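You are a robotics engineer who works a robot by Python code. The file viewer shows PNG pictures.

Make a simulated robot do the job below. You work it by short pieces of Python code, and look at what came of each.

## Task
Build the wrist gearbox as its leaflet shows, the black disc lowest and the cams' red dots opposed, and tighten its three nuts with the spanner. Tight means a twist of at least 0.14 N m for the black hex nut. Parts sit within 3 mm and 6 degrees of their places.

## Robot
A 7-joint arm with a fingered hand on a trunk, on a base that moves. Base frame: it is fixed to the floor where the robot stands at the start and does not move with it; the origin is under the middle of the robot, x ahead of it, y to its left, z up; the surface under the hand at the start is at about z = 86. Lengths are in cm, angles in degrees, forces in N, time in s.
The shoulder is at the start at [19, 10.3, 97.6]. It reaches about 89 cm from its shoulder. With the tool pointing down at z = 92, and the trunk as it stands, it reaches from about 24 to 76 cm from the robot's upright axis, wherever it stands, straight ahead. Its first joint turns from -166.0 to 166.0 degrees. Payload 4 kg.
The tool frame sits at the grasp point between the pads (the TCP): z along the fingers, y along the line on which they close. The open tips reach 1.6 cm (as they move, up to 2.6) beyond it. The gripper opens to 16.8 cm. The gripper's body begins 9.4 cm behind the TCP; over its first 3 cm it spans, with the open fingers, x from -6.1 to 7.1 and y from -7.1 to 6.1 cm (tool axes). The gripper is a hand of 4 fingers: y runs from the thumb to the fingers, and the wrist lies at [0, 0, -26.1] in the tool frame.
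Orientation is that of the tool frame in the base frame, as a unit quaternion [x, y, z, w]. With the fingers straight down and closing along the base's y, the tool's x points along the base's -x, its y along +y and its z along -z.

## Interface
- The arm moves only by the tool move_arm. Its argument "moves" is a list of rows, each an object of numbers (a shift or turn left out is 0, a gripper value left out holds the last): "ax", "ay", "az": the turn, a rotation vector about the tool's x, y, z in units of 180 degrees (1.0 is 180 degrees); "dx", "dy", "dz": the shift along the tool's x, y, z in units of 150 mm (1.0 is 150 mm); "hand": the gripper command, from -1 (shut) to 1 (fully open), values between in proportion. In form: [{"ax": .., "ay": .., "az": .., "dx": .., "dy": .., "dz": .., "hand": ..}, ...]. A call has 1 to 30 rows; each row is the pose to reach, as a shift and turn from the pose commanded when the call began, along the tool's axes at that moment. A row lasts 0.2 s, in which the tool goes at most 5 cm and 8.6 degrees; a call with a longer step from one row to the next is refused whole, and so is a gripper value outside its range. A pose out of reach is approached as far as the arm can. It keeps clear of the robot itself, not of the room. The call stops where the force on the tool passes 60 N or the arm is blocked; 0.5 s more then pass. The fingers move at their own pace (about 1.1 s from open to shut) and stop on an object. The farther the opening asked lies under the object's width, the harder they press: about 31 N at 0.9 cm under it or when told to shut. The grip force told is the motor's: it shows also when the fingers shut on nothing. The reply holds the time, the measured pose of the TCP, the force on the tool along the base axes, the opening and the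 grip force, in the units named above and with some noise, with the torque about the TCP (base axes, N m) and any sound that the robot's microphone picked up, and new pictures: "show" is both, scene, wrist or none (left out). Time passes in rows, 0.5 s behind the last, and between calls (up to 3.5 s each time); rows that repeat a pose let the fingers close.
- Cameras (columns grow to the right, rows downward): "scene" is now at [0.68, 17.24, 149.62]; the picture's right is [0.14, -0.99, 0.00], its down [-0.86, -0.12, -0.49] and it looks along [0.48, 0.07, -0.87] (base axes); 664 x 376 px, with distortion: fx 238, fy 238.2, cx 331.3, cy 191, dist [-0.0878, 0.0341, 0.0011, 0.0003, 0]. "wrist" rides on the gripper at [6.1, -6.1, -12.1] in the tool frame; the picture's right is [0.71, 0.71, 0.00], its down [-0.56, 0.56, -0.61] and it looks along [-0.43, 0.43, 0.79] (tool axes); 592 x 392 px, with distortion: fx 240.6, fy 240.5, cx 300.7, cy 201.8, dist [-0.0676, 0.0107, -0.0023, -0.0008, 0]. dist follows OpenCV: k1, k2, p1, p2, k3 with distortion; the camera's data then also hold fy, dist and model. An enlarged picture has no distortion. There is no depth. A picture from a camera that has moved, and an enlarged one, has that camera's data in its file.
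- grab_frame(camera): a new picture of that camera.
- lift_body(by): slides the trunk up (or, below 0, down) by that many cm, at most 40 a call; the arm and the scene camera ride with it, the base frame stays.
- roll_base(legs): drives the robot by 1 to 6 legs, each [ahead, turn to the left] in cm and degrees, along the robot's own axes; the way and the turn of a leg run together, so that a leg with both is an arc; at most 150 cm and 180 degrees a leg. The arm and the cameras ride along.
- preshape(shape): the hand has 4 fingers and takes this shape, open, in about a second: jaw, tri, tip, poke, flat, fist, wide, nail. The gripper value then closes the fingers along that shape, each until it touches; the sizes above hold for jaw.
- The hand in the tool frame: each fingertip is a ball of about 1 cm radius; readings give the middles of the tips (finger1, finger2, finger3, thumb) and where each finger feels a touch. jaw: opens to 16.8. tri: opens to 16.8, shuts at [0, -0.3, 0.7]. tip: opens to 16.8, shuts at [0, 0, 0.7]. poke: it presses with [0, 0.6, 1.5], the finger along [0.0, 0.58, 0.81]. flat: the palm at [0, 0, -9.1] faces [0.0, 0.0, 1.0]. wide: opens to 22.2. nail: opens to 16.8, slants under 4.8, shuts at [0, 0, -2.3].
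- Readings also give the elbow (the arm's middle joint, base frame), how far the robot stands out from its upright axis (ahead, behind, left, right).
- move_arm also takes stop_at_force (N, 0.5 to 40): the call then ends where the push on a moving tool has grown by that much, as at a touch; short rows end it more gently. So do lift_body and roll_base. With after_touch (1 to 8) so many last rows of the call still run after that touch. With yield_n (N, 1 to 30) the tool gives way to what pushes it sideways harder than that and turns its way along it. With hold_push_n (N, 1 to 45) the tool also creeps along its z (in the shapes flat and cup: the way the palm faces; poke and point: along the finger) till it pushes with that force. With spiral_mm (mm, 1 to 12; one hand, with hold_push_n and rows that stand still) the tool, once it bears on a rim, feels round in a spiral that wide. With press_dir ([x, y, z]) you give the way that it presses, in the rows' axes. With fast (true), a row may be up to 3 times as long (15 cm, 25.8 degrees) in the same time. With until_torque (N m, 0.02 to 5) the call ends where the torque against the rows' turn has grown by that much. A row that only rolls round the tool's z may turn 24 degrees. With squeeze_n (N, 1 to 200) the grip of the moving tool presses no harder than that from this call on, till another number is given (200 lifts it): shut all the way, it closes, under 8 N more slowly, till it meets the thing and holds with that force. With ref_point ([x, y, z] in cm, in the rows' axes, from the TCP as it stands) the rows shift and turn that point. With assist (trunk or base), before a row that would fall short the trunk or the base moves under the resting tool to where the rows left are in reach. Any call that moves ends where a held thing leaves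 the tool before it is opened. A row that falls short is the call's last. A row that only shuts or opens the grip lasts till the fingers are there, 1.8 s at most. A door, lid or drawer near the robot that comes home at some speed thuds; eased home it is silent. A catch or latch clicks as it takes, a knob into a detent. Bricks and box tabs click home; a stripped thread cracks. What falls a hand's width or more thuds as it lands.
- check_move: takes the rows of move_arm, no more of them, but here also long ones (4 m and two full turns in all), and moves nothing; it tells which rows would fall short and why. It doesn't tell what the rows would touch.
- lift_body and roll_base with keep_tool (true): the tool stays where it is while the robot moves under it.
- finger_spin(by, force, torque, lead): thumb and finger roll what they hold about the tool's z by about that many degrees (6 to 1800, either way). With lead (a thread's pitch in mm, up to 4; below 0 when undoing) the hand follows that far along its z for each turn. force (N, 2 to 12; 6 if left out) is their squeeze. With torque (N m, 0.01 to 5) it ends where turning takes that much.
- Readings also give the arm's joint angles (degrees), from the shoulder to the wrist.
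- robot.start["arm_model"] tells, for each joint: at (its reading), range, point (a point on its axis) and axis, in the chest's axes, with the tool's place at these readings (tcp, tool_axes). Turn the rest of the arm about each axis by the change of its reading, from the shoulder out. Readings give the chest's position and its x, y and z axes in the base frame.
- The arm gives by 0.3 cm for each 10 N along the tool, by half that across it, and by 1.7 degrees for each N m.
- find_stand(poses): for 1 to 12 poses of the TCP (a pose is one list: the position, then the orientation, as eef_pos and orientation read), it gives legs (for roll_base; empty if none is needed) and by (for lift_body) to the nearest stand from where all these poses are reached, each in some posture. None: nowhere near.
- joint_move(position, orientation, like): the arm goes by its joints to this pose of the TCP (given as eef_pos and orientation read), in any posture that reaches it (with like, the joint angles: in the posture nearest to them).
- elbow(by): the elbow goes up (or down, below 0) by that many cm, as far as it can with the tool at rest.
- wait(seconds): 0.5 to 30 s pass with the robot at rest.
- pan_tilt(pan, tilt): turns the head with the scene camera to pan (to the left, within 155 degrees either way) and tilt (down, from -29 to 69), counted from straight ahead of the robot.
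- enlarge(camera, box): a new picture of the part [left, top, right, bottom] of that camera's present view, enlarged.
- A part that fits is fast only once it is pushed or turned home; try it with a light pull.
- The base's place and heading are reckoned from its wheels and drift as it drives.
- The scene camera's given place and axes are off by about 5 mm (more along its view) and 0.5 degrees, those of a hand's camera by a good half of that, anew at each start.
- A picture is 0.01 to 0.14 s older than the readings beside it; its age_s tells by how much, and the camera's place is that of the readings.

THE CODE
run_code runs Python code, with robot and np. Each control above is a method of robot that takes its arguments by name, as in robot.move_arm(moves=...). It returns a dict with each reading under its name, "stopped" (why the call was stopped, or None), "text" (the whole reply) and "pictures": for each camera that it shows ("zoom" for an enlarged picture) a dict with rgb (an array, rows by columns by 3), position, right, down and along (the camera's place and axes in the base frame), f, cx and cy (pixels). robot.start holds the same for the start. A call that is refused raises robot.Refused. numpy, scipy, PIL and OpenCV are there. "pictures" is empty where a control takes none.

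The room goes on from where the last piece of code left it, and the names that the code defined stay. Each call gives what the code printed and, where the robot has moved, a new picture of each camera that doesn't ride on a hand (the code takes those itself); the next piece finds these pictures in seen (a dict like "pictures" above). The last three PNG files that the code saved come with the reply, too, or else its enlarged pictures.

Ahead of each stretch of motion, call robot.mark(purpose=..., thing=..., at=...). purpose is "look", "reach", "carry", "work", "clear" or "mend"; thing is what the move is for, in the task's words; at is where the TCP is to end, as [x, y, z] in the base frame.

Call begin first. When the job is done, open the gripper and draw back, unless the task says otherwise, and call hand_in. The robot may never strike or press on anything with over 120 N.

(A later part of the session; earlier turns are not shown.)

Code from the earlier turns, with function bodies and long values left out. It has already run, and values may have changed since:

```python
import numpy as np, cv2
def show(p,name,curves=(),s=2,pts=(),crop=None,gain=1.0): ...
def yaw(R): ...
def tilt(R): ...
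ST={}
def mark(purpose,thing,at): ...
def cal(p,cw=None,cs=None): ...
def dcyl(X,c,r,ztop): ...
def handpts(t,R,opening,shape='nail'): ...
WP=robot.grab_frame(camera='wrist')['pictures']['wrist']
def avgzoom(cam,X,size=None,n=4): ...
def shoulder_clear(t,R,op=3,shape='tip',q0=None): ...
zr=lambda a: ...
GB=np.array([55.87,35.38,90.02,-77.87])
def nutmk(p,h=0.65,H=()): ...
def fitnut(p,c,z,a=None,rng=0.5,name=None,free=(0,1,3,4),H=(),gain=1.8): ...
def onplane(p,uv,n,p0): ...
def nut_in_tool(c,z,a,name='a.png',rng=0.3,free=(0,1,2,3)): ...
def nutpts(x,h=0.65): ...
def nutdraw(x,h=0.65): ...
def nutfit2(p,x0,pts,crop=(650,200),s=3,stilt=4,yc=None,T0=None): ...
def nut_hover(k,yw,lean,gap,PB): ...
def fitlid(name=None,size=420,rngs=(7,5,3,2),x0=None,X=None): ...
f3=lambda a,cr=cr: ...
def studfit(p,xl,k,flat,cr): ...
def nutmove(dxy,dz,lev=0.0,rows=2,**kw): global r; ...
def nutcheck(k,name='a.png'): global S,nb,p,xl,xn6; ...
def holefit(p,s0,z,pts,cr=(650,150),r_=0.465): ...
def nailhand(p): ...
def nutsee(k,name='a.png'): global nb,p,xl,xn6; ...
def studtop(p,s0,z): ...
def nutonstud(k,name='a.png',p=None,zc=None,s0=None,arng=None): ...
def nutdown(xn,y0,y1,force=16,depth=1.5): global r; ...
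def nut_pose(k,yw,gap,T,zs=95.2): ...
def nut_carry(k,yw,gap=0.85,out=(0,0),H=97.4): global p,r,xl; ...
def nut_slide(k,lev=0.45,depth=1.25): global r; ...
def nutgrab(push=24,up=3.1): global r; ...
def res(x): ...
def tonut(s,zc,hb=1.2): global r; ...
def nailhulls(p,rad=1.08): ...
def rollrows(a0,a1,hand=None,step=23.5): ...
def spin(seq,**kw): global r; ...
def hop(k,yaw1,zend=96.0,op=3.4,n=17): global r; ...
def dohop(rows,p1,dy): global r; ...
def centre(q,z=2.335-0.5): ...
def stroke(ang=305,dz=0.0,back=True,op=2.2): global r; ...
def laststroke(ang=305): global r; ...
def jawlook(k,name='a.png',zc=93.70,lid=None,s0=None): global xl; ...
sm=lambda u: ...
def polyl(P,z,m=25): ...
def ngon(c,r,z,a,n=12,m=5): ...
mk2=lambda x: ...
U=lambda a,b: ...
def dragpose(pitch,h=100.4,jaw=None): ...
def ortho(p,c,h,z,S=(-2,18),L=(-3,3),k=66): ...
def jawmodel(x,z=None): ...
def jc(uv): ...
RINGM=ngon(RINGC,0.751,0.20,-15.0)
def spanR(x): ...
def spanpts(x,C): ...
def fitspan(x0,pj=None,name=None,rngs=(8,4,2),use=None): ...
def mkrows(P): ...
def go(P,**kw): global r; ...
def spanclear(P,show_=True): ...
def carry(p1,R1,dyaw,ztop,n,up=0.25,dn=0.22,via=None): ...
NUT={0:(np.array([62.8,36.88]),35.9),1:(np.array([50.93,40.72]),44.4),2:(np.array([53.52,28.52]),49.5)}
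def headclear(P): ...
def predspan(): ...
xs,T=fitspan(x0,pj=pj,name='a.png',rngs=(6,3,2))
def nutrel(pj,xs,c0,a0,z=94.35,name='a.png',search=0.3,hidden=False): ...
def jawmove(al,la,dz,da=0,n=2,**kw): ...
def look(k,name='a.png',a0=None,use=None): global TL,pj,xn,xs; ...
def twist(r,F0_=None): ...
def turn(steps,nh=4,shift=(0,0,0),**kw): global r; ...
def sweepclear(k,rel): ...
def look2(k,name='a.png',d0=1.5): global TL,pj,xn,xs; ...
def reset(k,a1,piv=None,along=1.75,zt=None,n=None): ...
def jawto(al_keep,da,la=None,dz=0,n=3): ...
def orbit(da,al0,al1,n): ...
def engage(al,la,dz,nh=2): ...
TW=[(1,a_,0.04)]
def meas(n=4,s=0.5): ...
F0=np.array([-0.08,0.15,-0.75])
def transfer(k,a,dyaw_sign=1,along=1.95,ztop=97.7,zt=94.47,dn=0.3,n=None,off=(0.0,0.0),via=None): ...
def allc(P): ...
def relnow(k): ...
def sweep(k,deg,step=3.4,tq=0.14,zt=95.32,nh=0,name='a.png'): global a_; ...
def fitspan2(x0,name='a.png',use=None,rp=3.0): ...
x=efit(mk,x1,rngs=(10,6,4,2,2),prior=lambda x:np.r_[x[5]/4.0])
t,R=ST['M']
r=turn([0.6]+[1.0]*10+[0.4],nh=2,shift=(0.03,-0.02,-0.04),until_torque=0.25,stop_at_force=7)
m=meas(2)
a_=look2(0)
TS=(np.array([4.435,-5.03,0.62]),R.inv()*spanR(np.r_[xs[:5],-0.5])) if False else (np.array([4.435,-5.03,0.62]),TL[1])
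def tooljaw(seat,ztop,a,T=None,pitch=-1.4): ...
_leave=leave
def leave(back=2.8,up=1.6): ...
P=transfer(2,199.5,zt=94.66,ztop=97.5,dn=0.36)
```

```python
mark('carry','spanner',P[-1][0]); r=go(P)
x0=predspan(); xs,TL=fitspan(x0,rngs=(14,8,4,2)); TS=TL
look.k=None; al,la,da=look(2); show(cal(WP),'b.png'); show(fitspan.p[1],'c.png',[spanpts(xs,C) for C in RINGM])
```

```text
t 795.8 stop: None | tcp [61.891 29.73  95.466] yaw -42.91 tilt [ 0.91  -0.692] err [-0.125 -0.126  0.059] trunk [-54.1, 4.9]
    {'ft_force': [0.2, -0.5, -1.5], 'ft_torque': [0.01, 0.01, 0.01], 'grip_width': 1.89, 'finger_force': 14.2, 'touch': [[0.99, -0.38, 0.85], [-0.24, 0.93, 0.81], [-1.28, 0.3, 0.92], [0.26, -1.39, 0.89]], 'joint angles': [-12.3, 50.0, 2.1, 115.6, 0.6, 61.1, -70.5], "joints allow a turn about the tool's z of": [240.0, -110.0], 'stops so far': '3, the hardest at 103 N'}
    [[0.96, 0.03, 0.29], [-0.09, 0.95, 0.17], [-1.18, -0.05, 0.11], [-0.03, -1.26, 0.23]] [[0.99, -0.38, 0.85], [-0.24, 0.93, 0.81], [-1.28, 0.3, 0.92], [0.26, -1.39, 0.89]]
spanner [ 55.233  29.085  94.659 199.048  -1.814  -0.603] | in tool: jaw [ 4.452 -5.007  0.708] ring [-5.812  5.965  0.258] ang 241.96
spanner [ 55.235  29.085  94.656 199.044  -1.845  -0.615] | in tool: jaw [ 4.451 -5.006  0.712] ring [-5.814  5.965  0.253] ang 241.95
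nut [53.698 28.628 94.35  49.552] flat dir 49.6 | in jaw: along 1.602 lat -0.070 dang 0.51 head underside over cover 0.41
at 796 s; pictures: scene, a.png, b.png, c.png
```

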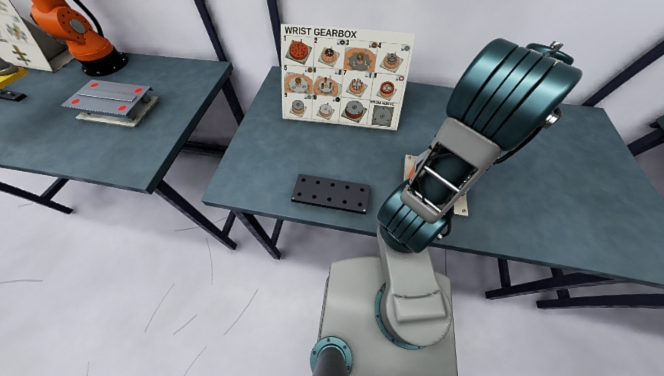

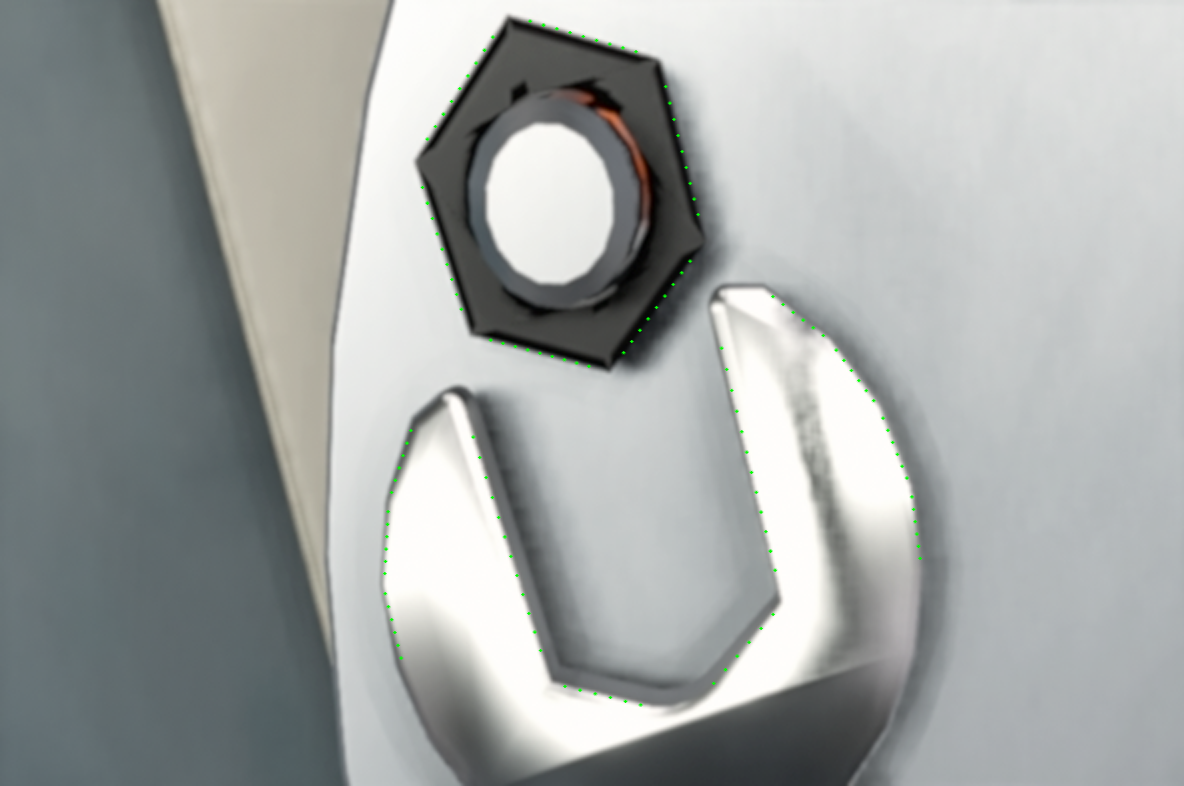

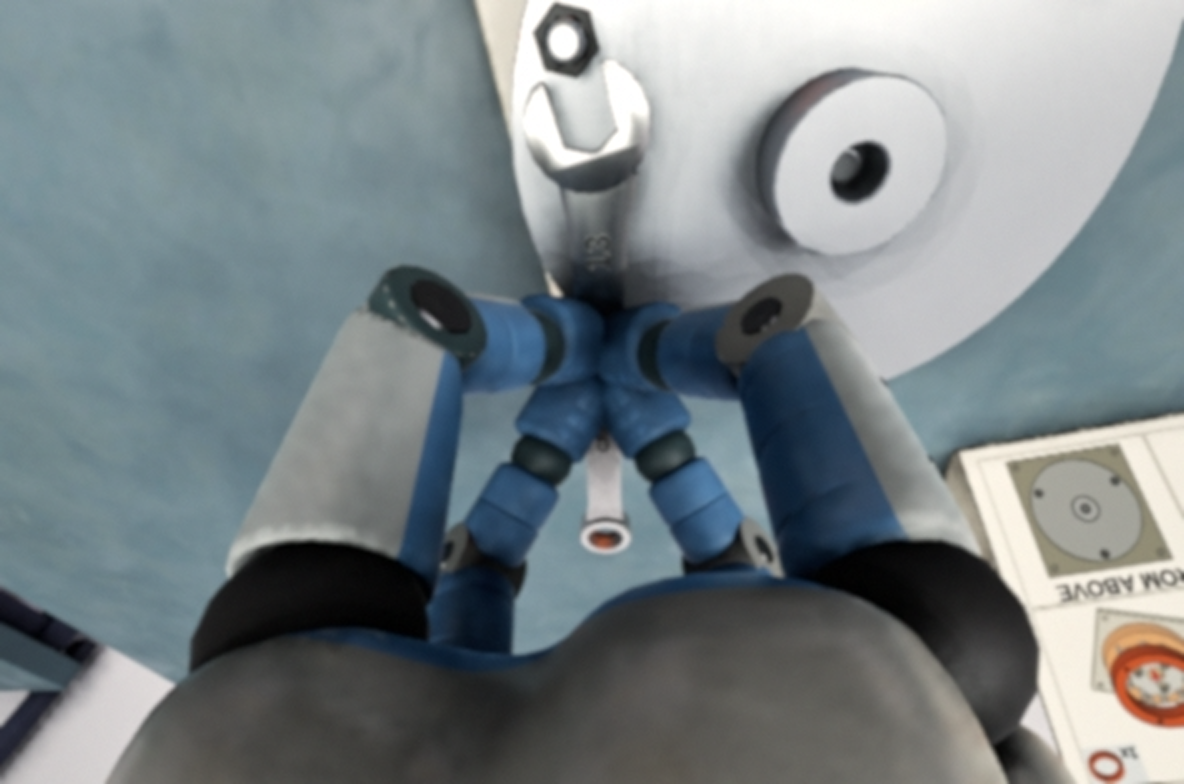

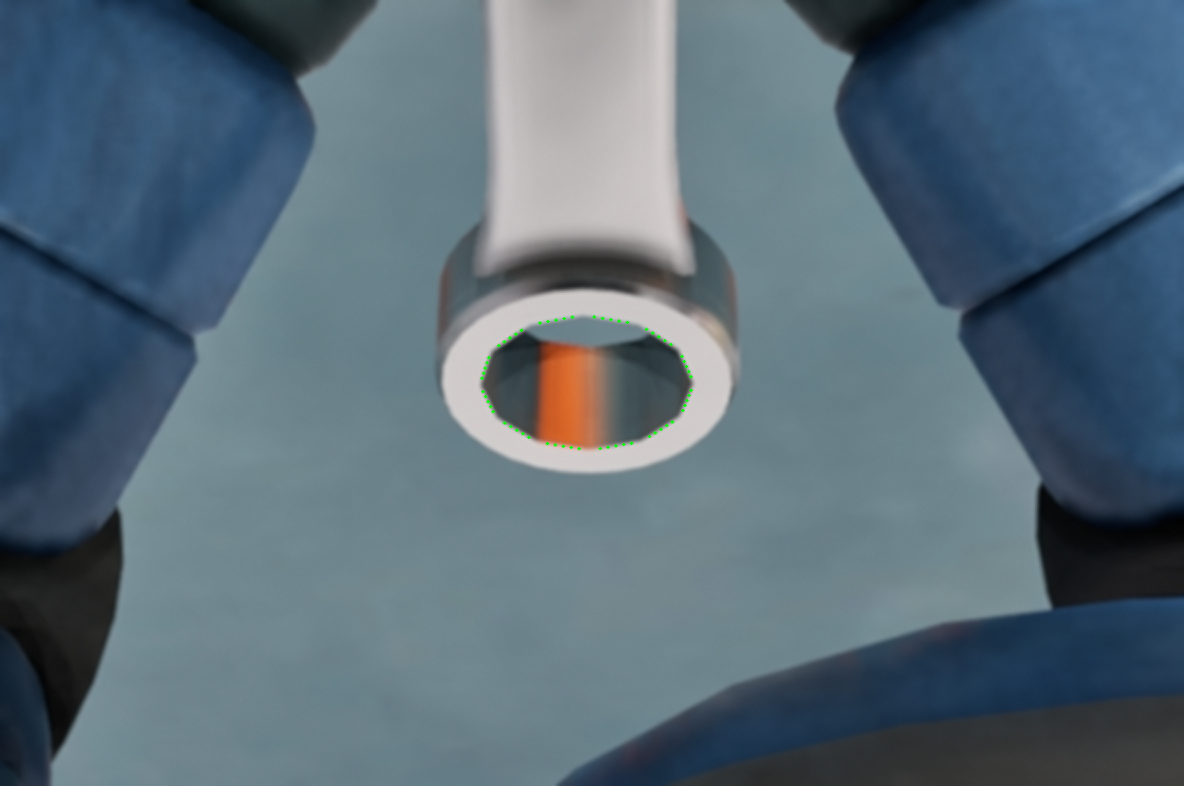

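```python
mark('carry','spanner',ST['CP']+[-0.1,0,-0.2]); jawmove(al-1.47,la+0.02,-0.2,da=0.4,n=2); al,la,da=look(2)
```

```text
t 796.3 stop: None | tcp [61.726 29.749 95.22 ] yaw -42.37 tilt [ 0.947 -0.703] err [-0.144 -0.157  0.014] trunk [-54.1, 4.9]
    {'ft_force': [0.2, -0.5, -0.4], 'ft_torque': [0.03, 0.01, -0.04], 'grip_width': 1.89, 'finger_force': 13.6, 'touch': [[1.02, -0.3, 0.81], [-0.3, 1.03, 0.8], [-1.34, 0.28, 0.92], [0.22, -1.37, 0.91]], 'joint angles': [-12.5, 50.1, 2.0, 116.3, 0.6, 60.6, -70.8], "joints allow a turn about the tool's z of": [240.0, -110.0], 'stops so far': '3, the hardest at 103 N'}
    [[0.96, 0.03, 0.29], [-0.09, 0.95, 0.17], [-1.18, -0.05, 0.11], [-0.03, -1.26, 0.23]] [[1.02, -0.3, 0.81], [-0.3, 1.03, 0.8], [-1.34, 0.28, 0.92], [0.22, -1.37, 0.91]]
spanner [ 55.078  29.039  94.401 199.598  -1.89   -0.592] | in tool: jaw [ 4.449 -5.006  0.717] ring [-5.814  5.967  0.255] ang 241.96
nut [53.7   28.49  94.35  49.671] flat dir 49.7 | in jaw: along 1.482 lat 0.055 dang 0.07 head underside over cover 0.15
at 796 s; pictures: scene, a.png
```

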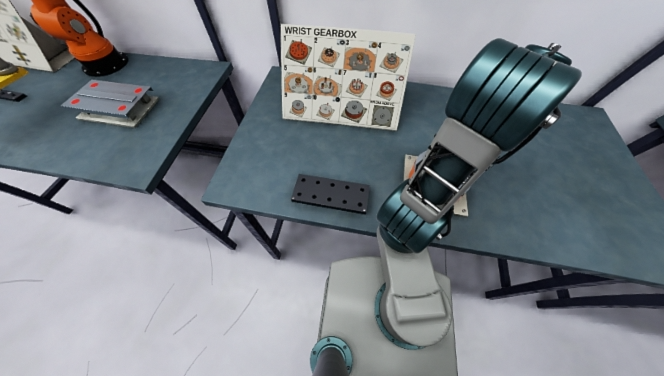

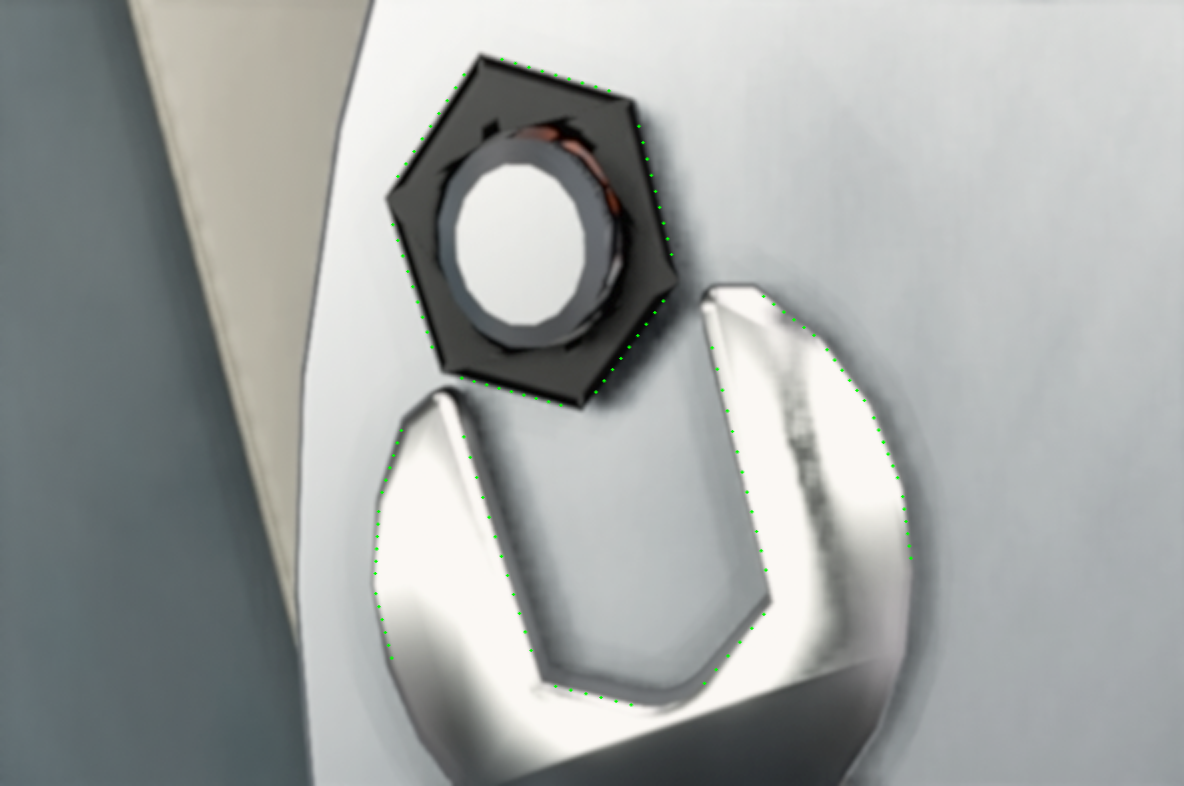

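```python
jawmove(0.03,0.06,0.0,n=1); al,la,da=look(2)
```

```text
t 796.9 stop: None | tcp [61.799 29.635 95.098] yaw -42.44 tilt [ 0.864 -0.627] err [-0.063 -0.205 -0.108] trunk [-54.1, 4.9]
    {'ft_force': [-1.6, -0.1, -1.0], 'ft_torque': [-0.01, -0.04, 0.0], 'grip_width': 1.89, 'finger_force': 14.0, 'touch': [[0.98, -0.33, 0.74], [-0.34, 1.01, 0.82], [-1.24, 0.32, 0.86], [0.28, -1.38, 0.91]], 'joint angles': [-12.4, 50.1, 2.1, 116.2, 0.6, 60.6, -70.9], "joints allow a turn about the tool's z of": [240.0, -110.0], 'stops so far': '3, the hardest at 103 N'}
    [[0.96, 0.03, 0.29], [-0.09, 0.95, 0.17], [-1.18, -0.05, 0.11], [-0.03, -1.26, 0.23]] [[0.98, -0.33, 0.74], [-0.34, 1.01, 0.82], [-1.24, 0.32, 0.86], [0.28, -1.38, 0.91]]
spanner [ 55.149  28.935  94.286 199.515  -1.822  -0.676] | in tool: jaw [ 4.45  -5.005  0.719] ring [-5.815  5.966  0.254] ang 241.95
nut [53.723 28.484 94.35  49.625] flat dir 49.6 | in jaw: along 1.495 lat -0.051 dang 0.11 head underside over cover 0.04
at 797 s; pictures: scene, a.png
```

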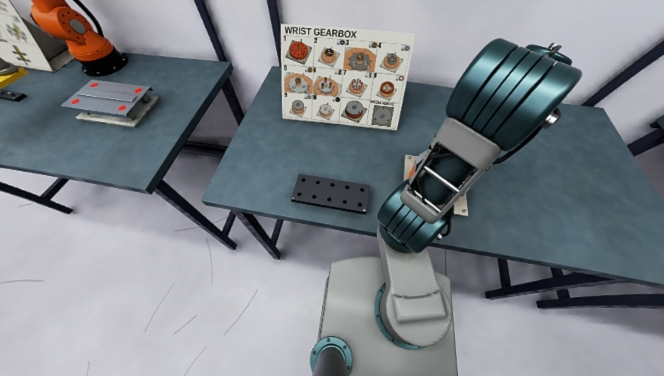

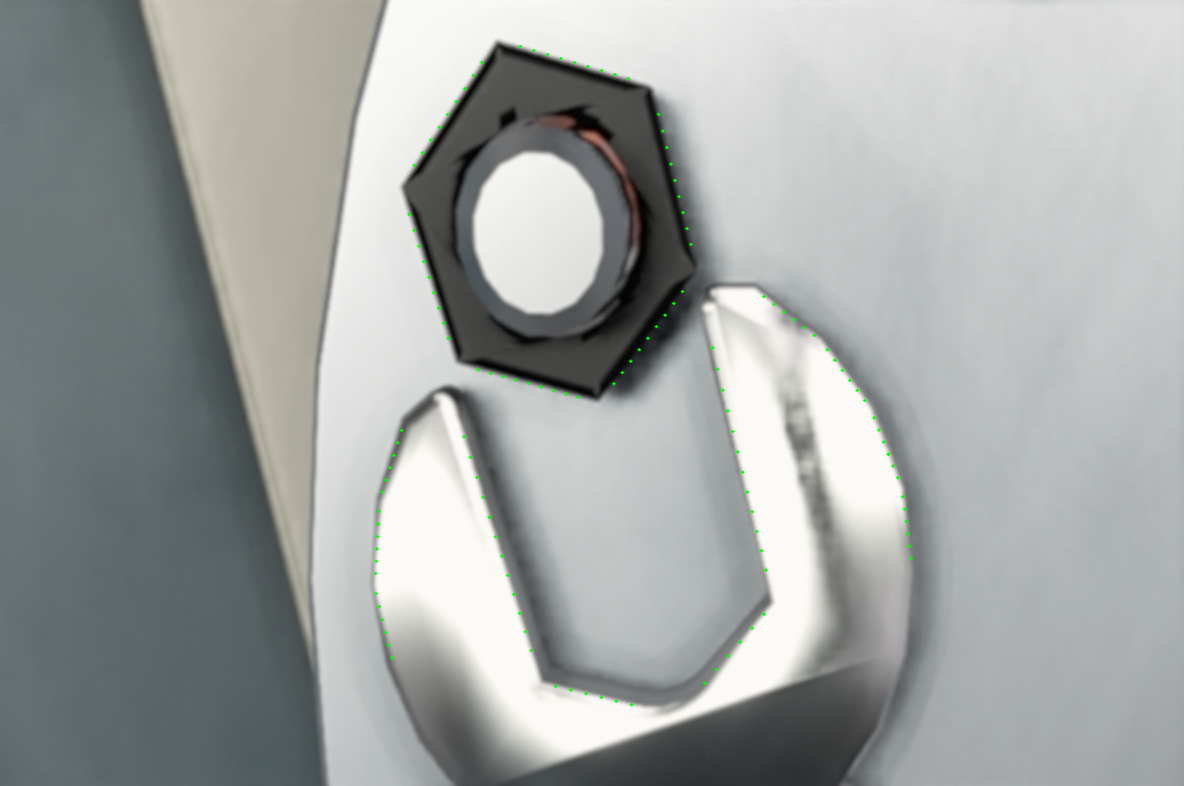

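```python
r=engage(al,-0.032,0.06,nh=0)
if r['stopped']: al,la,da=look(2)
else: a_=look2(2); twist(r)
```

```text
t 798.4 stop: None | tcp [60.319 29.315 95.233] yaw -42.38 tilt [ 0.964 -0.709] err [-0.226 -0.092 -0.033] trunk [-54.1, 4.9]
    {'ft_force': [-0.6, 0.0, -1.2], 'ft_torque': [0.01, 0.01, 0.02], 'grip_width': 1.89, 'finger_force': 14.6, 'touch': [[0.99, -0.23, 0.78], [-0.33, 1.02, 0.77], [-1.41, 0.26, 0.9], [0.28, -1.41, 0.9]], 'joint angles': [-12.1, 51.5, -0.2, 118.8, 0.4, 60.3, -72.5], "joints allow a turn about the tool's z of": [250.0, -100.0], 'stops so far': '3, the hardest at 103 N'}
    [[0.96, 0.03, 0.29], [-0.09, 0.95, 0.17], [-1.18, -0.05, 0.11], [-0.03, -1.26, 0.23]] [[0.99, -0.23, 0.78], [-0.33, 1.02, 0.77], [-1.41, 0.26, 0.9], [0.28, -1.41, 0.9]]
spanner [ 53.67   28.61   94.412 199.559  -1.914  -0.551] | in tool: jaw [ 4.452 -5.005  0.717] ring [-5.814  5.965  0.253] ang 241.94
nut [53.588 28.577] corner dir 199.8 | in jaw: along 0.089 lat 0.004 dang 0.22 rel 112.4 [ 0.9 -0.8]
   twist 0.014 (force part -0.006, torque part 0.02) F [-0.52 -0.15 -0.45]
at 798 s; pictures: scene, a.png
```

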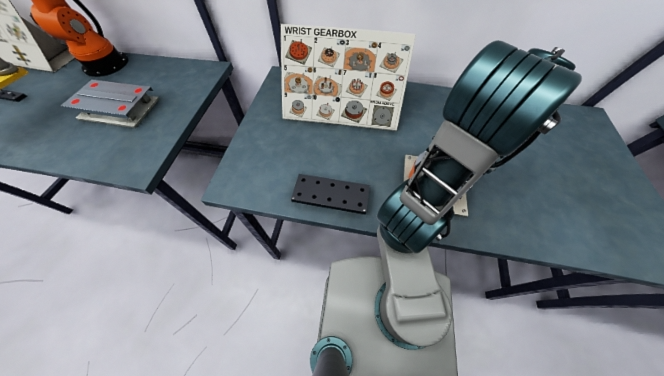

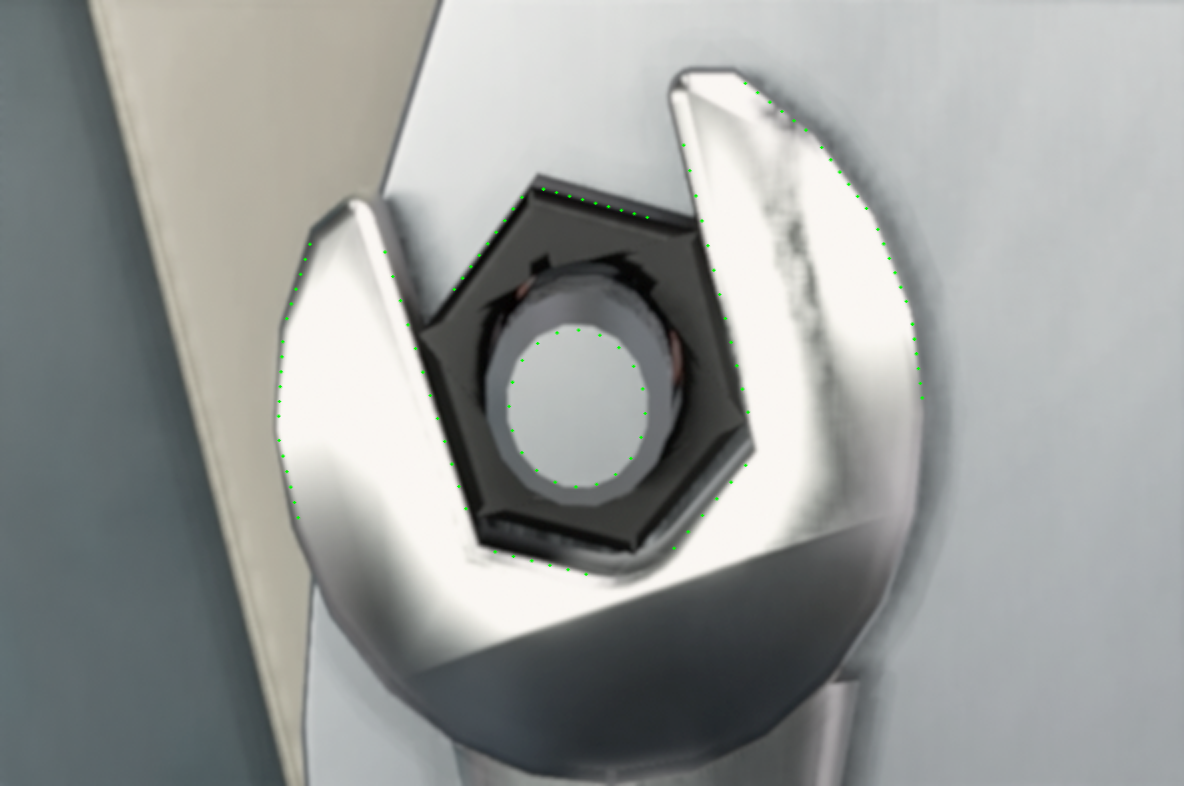

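```python
r=sweep(2,80,step=3.2,tq=0.17,zt=95.22,name='b.png'); TS=TL
if not r['stopped'] and abs(xs[2]-94.42)<0.2: r=sweep(2,80,step=3.2,tq=0.17,zt=95.22); TS=TL
```

```text
t 803.9 stop: None | tcp [55.708 22.006 95.416] yaw -122.16 tilt [-0.034 -1.45 ] err [ 0.01  -0.125  0.162] trunk [-54.1, 4.9]
    {'ft_force': [0.1, -2.1, -1.2], 'ft_torque': [-0.07, -0.02, 0.08], 'grip_width': 1.89, 'finger_force': 14.0, 'touch': [[0.97, -0.34, 0.89], [-0.29, 1.02, 0.88], [-1.25, 0.24, 0.93], [0.32, -1.49, 0.97]], 'joint angles': [-10.5, 64.5, -1.1, 119.5, 2.6, 60.7, -9.1], "joints allow a turn about the tool's z of": [180.0, -170.0], 'stops so far': '3, the hardest at 103 N'}
    [[0.96, 0.03, 0.29], [-0.09, 0.95, 0.17], [-1.18, -0.05, 0.11], [-0.03, -1.26, 0.23]] [[0.97, -0.34, 0.89], [-0.29, 1.02, 0.88], [-1.25, 0.24, 0.93], [0.32, -1.49, 0.97]] None
   twist 0.048 (force part -0.032, torque part 0.08) F [ 0.18 -2.25 -0.45]
spanner [ 53.831  28.417  94.507 119.862  -2.673  -1.015] | in tool: jaw [ 4.445 -5.014  0.747] ring [-5.805  5.968  0.211] ang 242.02
nut [53.781 28.482] corner dir 121.8 | in jaw: along 0.080 lat 0.011 dang 1.98 rel 32.7 [-0.   0.2]
t 809.5 stop: None | tcp [47.587 25.439 95.314] yaw 157.89 tilt [-1.461  0.397] err [-0.119 -0.075  0.14 ] trunk [-54.1, 4.9]
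    {'ft_force': [-1.4, 0.0, -0.9], 'ft_torque': [-0.04, 0.05, 0.09], 'grip_width': 1.89, 'finger_force': 14.1, 'touch': [[1.01, -0.27, 0.79], [-0.33, 0.94, 0.82], [-1.3, 0.34, 0.93], [0.3, -1.44, 0.9]], 'joint angles': [-16.9, 79.4, -12.6, 131.5, 1.6, 62.4, 63.1], "joints allow a turn about the tool's z of": [100.0, -240.0], 'stops so far': '3, the hardest at 103 N'}
    [[0.96, 0.03, 0.29], [-0.09, 0.95, 0.17], [-1.18, -0.05, 0.11], [-0.03, -1.26, 0.23]] [[1.01, -0.27, 0.79], [-0.33, 0.94, 0.82], [-1.3, 0.34, 0.93], [0.3, -1.44, 0.9]] None
   twist 0.059 (force part -0.031, torque part 0.09) F [-1.32 -0.15 -0.15]
spanner [53.588 28.44  94.625 40.168 -1.965 -0.441] | in tool: jaw [ 4.445 -5.042  0.556] ring [-5.757  5.989  0.143] ang 242.28
nut [53.603 28.509] corner dir 42.1 | in jaw: along 0.056 lat 0.042 dang 1.98 rel -47.0 [-0.2 -1.7]
at 811 s; pictures: scene, b.png, a.png
```

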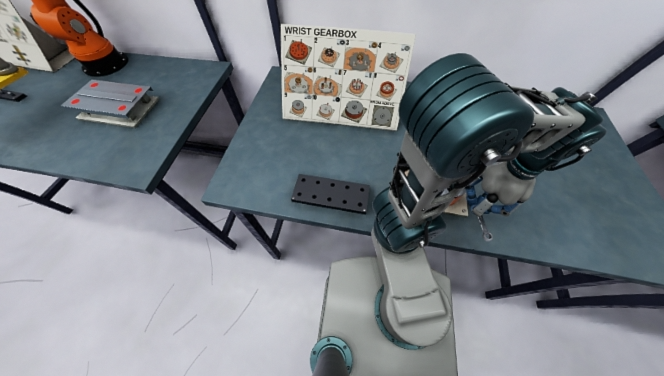

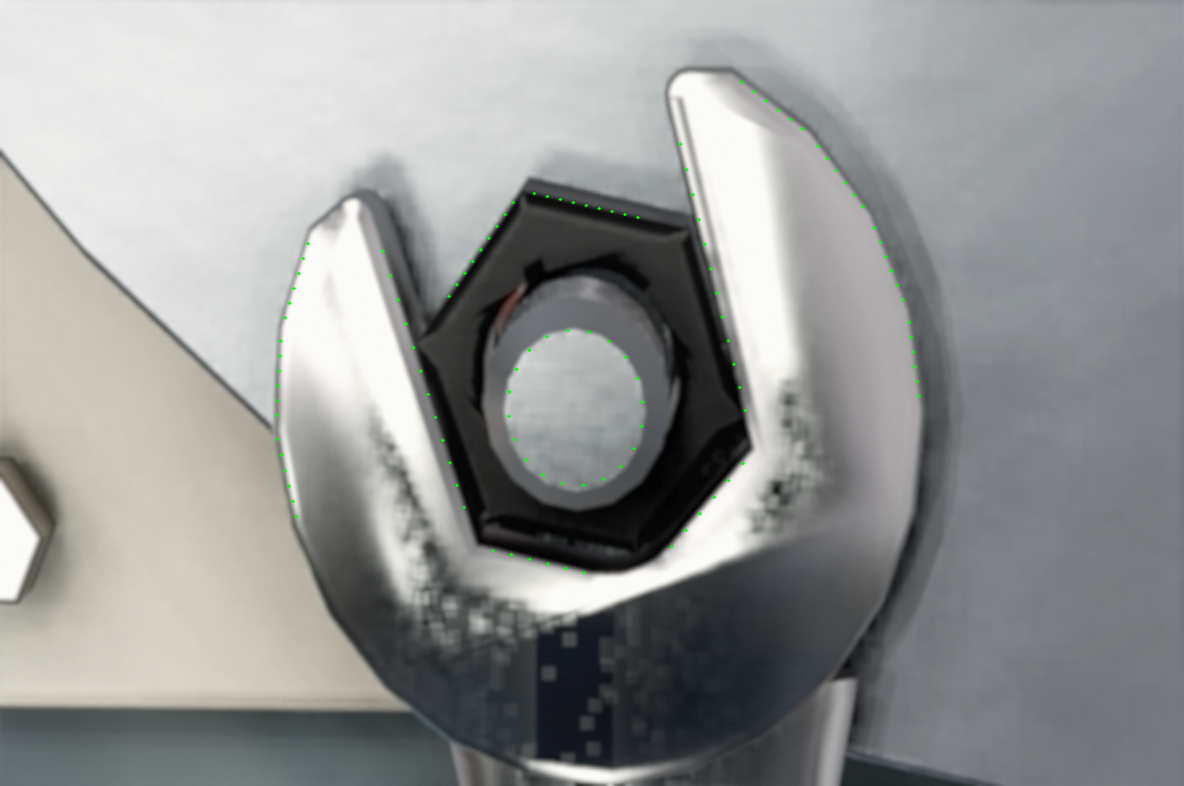

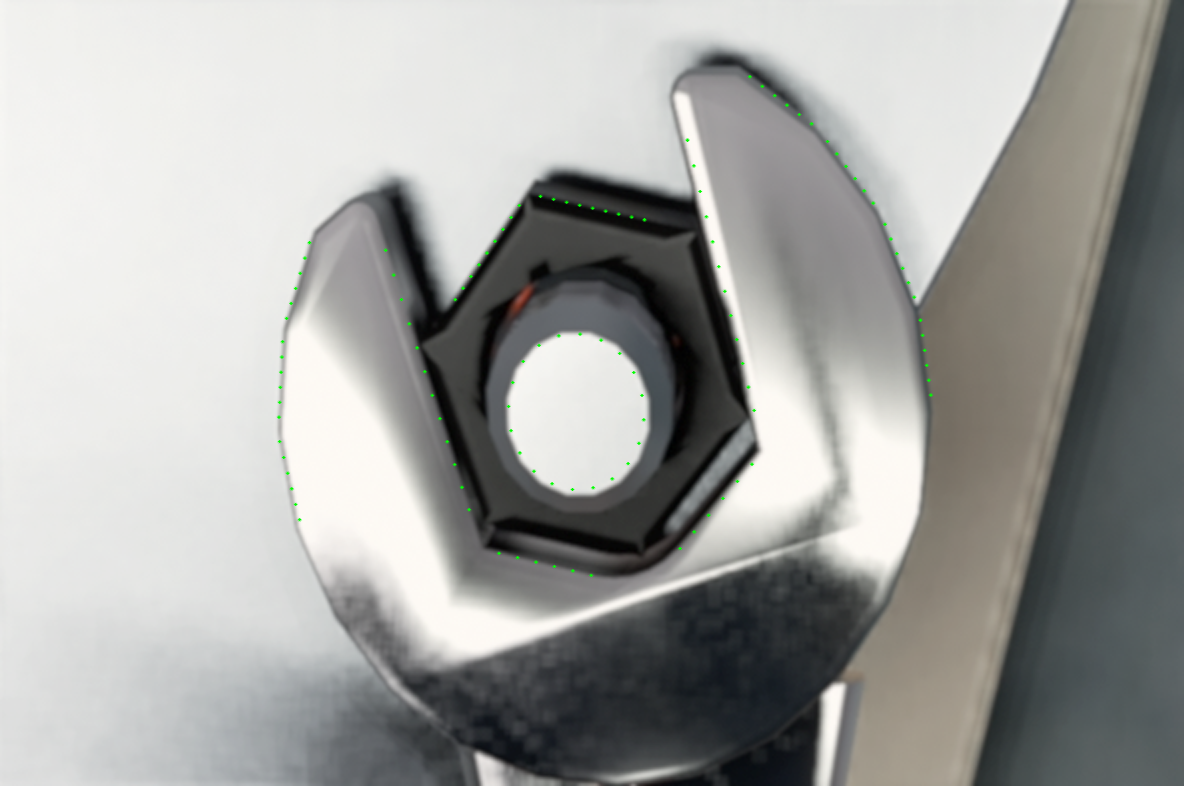

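```python
r=sweep(2,80,step=2.8,tq=0.15,zt=95.15); TS=TL
```

```text
t 817.9 stop: None | tcp [49.334 33.895 95.262] yaw 77.98 tilt [-0.244  1.334] err [-0.29  -0.086  0.168] trunk [-54.1, 4.9]
    {'ft_force': [-3.3, -0.2, 0.8], 'ft_torque': [0.0, 0.0, 0.22], 'grip_width': 1.89, 'finger_force': 13.8, 'touch': [[0.95, -0.27, 0.86], [-0.35, 1.19, 0.79], [-1.43, 0.33, 0.96], [0.3, -1.47, 0.81]], 'joint angles': [-29.7, 77.9, -13.9, 132.9, -1.9, 61.9, 160.5], "joints allow a turn about the tool's z of": [10.0, -350.0], 'stops so far': '3, the hardest at 103 N'}
    [[0.96, 0.03, 0.29], [-0.09, 0.95, 0.17], [-1.1, 0.03, 0.13], [-0.03, -1.26, 0.23]] [[0.95, -0.27, 0.86], [-0.35, 1.19, 0.79], [-1.43, 0.33, 0.96], [0.3, -1.47, 0.81]] None
   twist 0.409 (force part 0.189, torque part 0.22) F [-3.22 -0.35  1.55]
spanner [ 53.346  28.557  94.47  320.47   -1.872  -0.808] | in tool: jaw [ 4.401 -5.043  0.65 ] ring [-5.761  6.027  0.281] ang 242.49
nut [53.405 28.536] corner dir 323.7 | in jaw: along 0.059 lat 0.021 dang 3.20 rel -126.7 [ 2.2 -0.7]
at 818 s; pictures: scene, a.png
```

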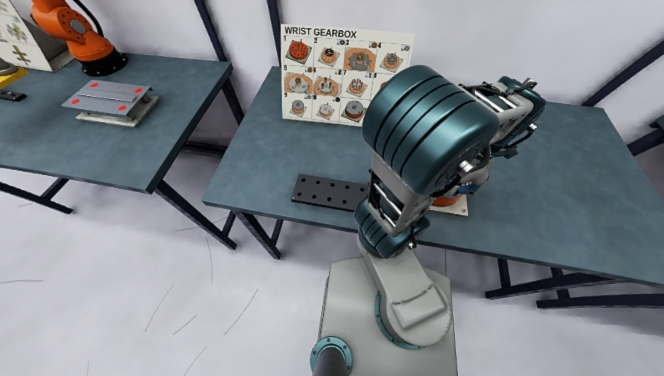

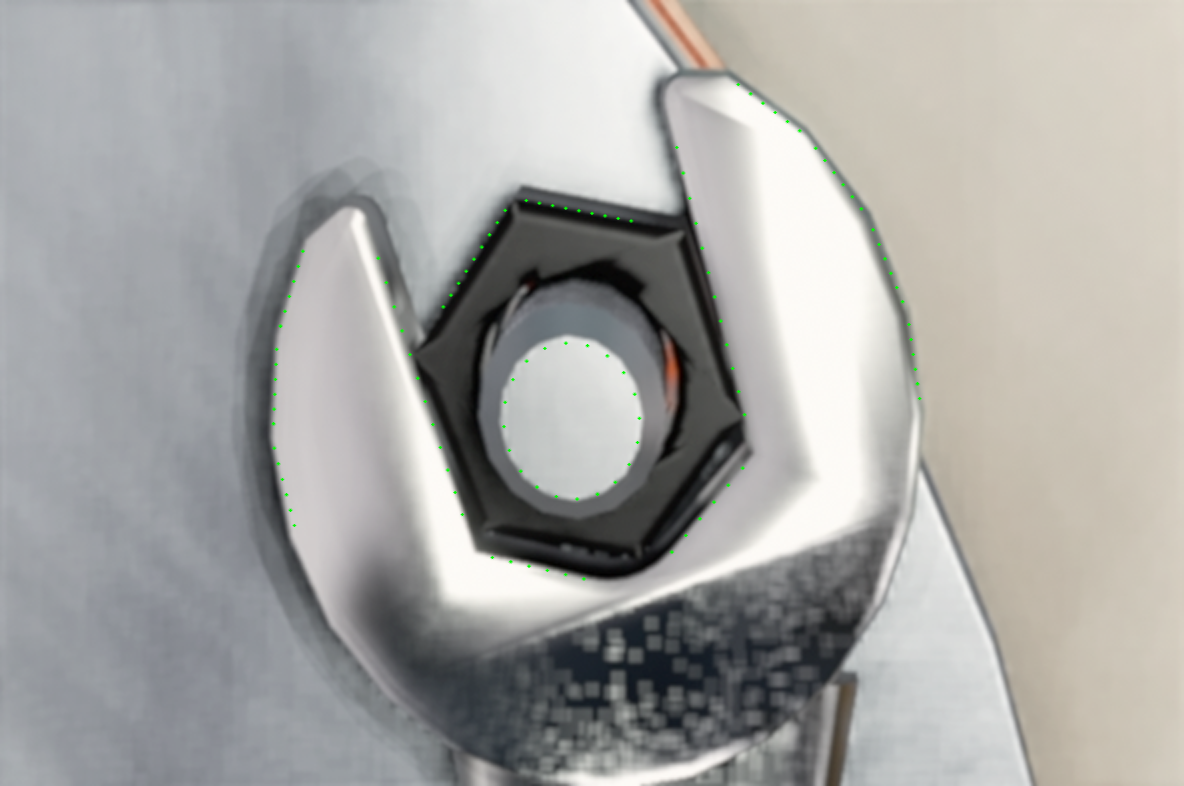

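```python
print(r['text'])
m=meas(2); TW.append((2,a_,m)); show(cal(WP),'a.png')
t,R=ST['M']; X=handpts(t,R,-0.08,'jaw'); print('finger to boss',dcyl(X,GB[:2],2.0,95.55).min()-1.2)
pn=avgzoom('scene',np.array([53,33,95]),80,n=6); show(pn,'b.png',gain=1.6)
```

```text
t: 817.9
eef_pos: [49.34, 33.95, 95.23]
orientation: [-0.628, 0.778, 0.01, 0.005]
ft_force: [-3.3, -0.2, 0.8]
ft_torque: [0.0, 0.0, 0.22]
grip_width: 1.89
finger_force: 13.8
shape: jaw
fingertips: [[0.96, 0.03, 0.29], [-0.09, 0.95, 0.17], [-1.1, 0.03, 0.13], [-0.03, -1.26, 0.23]]
touch: [[0.95, -0.27, 0.86], [-0.35, 1.19, 0.79], [-1.43, 0.33, 0.96], [0.3, -1.47, 0.81]]
joint angles: [-29.7, 77.9, -13.9, 132.9, -1.9, 61.9, 160.5]
elbow: [27.15, 47.97, 132.11]
joints allow a turn about the tool's z of: [10.0, -350.0]
trunk travel left (down, up): [-54.1, 4.9]
robot x, y, heading: [12.23, 32.88, 14.9]
stands out: [43.1, 26.1, 26.7, 26.7]
chest position: [11.8, 33.16, 105.74]
chest axes: [[0.9664, 0.2571, 0.0004], [-0.2571, 0.9664, -0.0001], [-0.0004, 0.0, 1.0]]
head pan, tilt: [7.8, 60.8]
stops so far: 3, the hardest at 103 N
   t 818.4 F [-3.73 -1.31  0.61] tq [-0.02, 0.02, 0.2] twist 0.453
   t 819.0 F [-4.11 -1.06  0.91] tq [-0.02, -0.02, 0.22] twist 0.483
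   mean twist 0.468 +- 0.015
finger to boss 1.2451030713261526
at 819 s; pictures: scene, a.png, b.png
```

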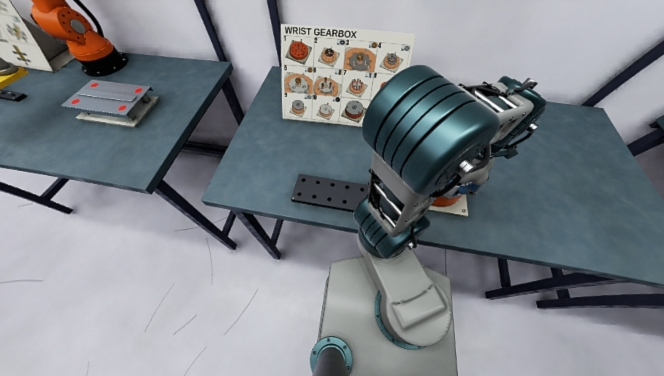

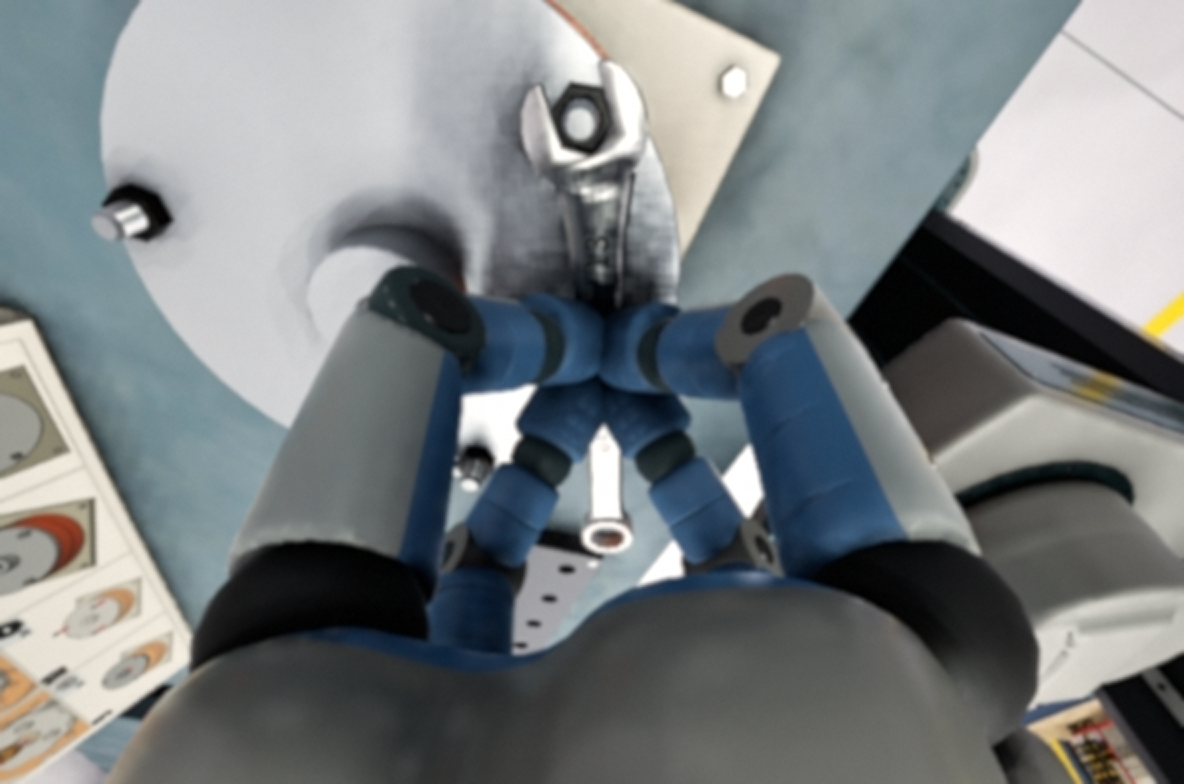

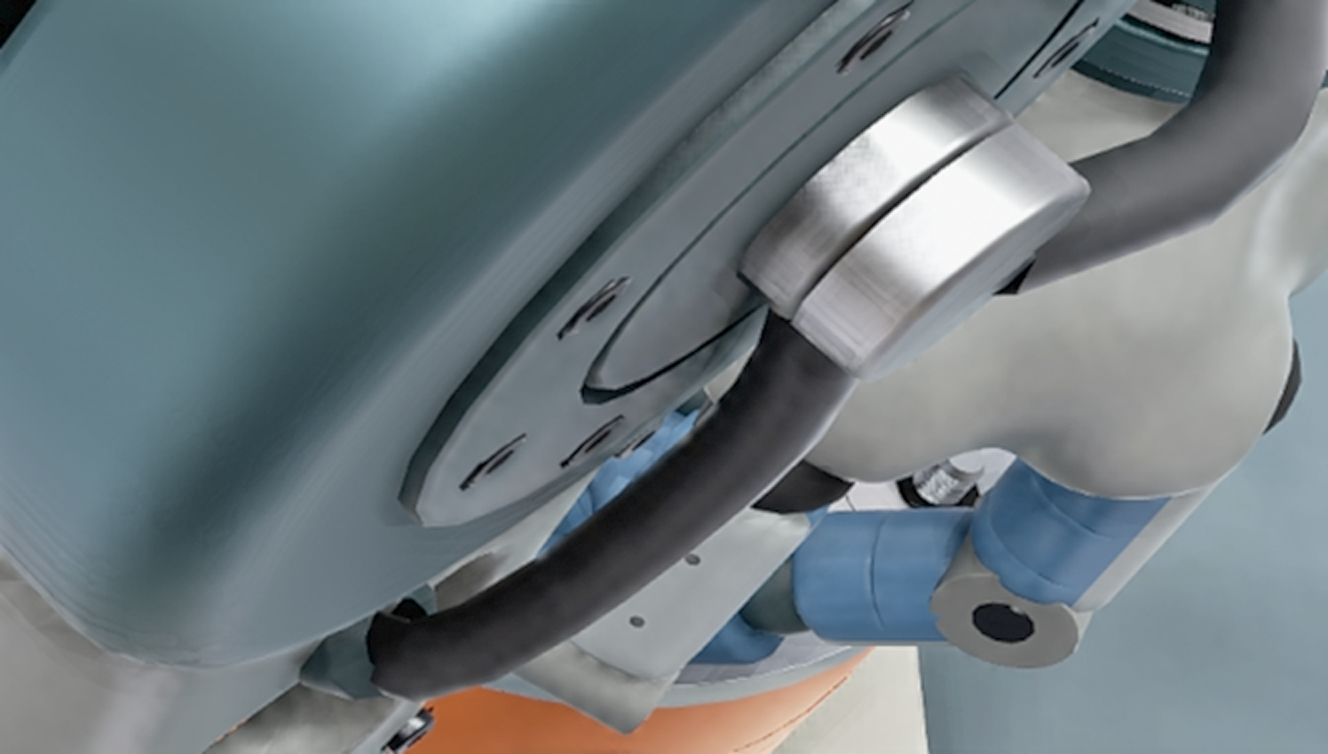

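```python
TS=(np.array([4.42,-5.03,0.69]),TL[1]); NUT[1]=(np.array([50.97,40.72]),53.2); NUT[2]=(np.array([53.55,28.52]),53.7)
def leave(back=3.7,up=1.6):
    R0_=ST['CR']; c=look2.c; piv=ST['CP']+R0_.apply(c); F=np.array(meas.w['mean force'])-F0
    mk=lambda d,z:(piv+[-0.03,0.04,z]-(zr(d)*R0_).apply(c),zr(d)*R0_,None)
    return [mk(back*0.6,0.0),mk(back*0.95,0.05),mk(back,0.35),mk(back,0.95),mk(back+1.0,up+0.15)]
P=transfer(1,83.2,zt=94.62,ztop=97.6,dn=0.28,along=2.05); print(len(P),P[-1][0],yaw(P[-1][1]),tilt(P[-1][1]),[round(float(q[0][2]),2) for q in P]); allc(P); print(robot.check_move(moves=mkrows(P))['text'])
print([shoulder_clear(q[0],q[1],0.9,'jaw',q0=np.array([-25,75,-14,133,0,62,160-1.0*((yaw(q[1])-78)%360)]))[0] for q in P[4::3]])
```

```text
21 [48.392 32.419 95.395] -159.29671053887847 [-1.565 -0.188] [95.09, 95.14, 95.44, 96.04, 96.84, 97.22, 97.6, 97.6, 97.6, 97.6, 97.6, 97.6, 97.6, 97.6, 97.6, 97.6, 97.53, 97.04, 96.32, 95.68, 95.39]
{'sboss': (0.62, 16), 'hboss': (1.7, 3), 'leaf': (25.05, 15), 'sh': (17.1, 7), 'snut0': (6.3, 13), 'hnut0': (8.8, 3), 'snut1': (0.45, 19), 'hnut1': (3.1, 3), 'snut2': (0.18, 3), 'hnut2': (2.74, 20)}
every row is in reach
fingertips at the last pose, as now bent (base frame): [[49.2, 32.6, 95.2], [48.6, 31.4, 95.3], [47.3, 31.9, 95.3], [47.9, 33.5, 95.2]]
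[18.0, 19.1, 17.6, 17.4, 18.5, 18.6]
at 819 s; pictures: scene
```

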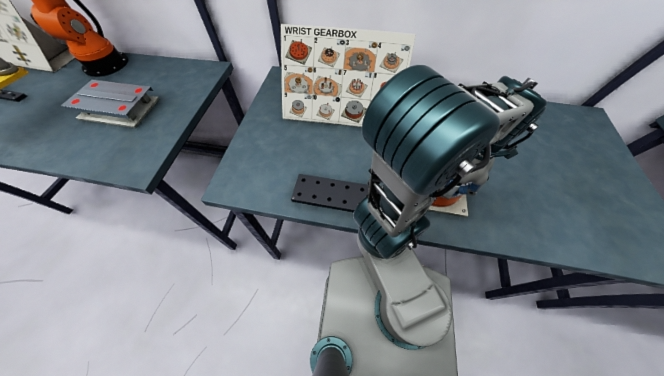

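```python
mark('carry','spanner',P[-1][0]); r=go(P); print([l for l in r['text'].split('\n') if 'sound' in l or 'hear' in l or 'crack' in l])
x0=predspan(); xs,TL=fitspan(x0,rngs=(14,8,4,2)); TS=TL
look.k=None; al,la,da=look(1); show(cal(WP),'b.png')
```

```text
t 823.6 stop: None | tcp [48.238 32.268 95.572] yaw -159.41 tilt [-1.662 -0.459] err [-0.153 -0.15   0.177] trunk [-54.1, 4.9]
    {'ft_force': [-0.1, -0.4, -0.6], 'ft_torque': [0.02, 0.02, -0.03], 'grip_width': 1.89, 'finger_force': 13.9, 'touch': [[1.0, -0.28, 0.79], [-0.3, 1.0, 0.75], [-1.3, 0.26, 0.92], [0.32, -1.36, 0.93]], 'joint angles': [-25.7, 74.3, -16.9, 134.7, 2.8, 63.3, 33.2], "joints allow a turn about the tool's z of": [140.0, -220.0], 'stops so far': '3, the hardest at 103 N'}
    [[0.96, 0.03, 0.29], [-0.09, 0.95, 0.17], [-1.24, -0.05, 0.23], [-0.03, -1.26, 0.23]] [[1.0, -0.28, 0.79], [-0.3, 1.0, 0.75], [-1.3, 0.26, 0.92], [0.32, -1.36, 0.93]]
[]
spanner [50.596 38.521 94.763 82.754 -1.887 -0.152] | in tool: jaw [ 4.429 -5.022  0.69 ] ring [-5.798  5.986  0.272] ang 242.16
spanner [50.597 38.522 94.769 82.749 -1.886 -0.169] | in tool: jaw [ 4.43  -5.022  0.684] ring [-5.799  5.985  0.266] ang 242.16
nut [51.123 40.466 94.35  54.692] flat dir 54.7 | in jaw: along 1.995 lat -0.277 dang 1.94 head underside over cover 0.52
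at 824 s; pictures: scene, a.png, b.png
```

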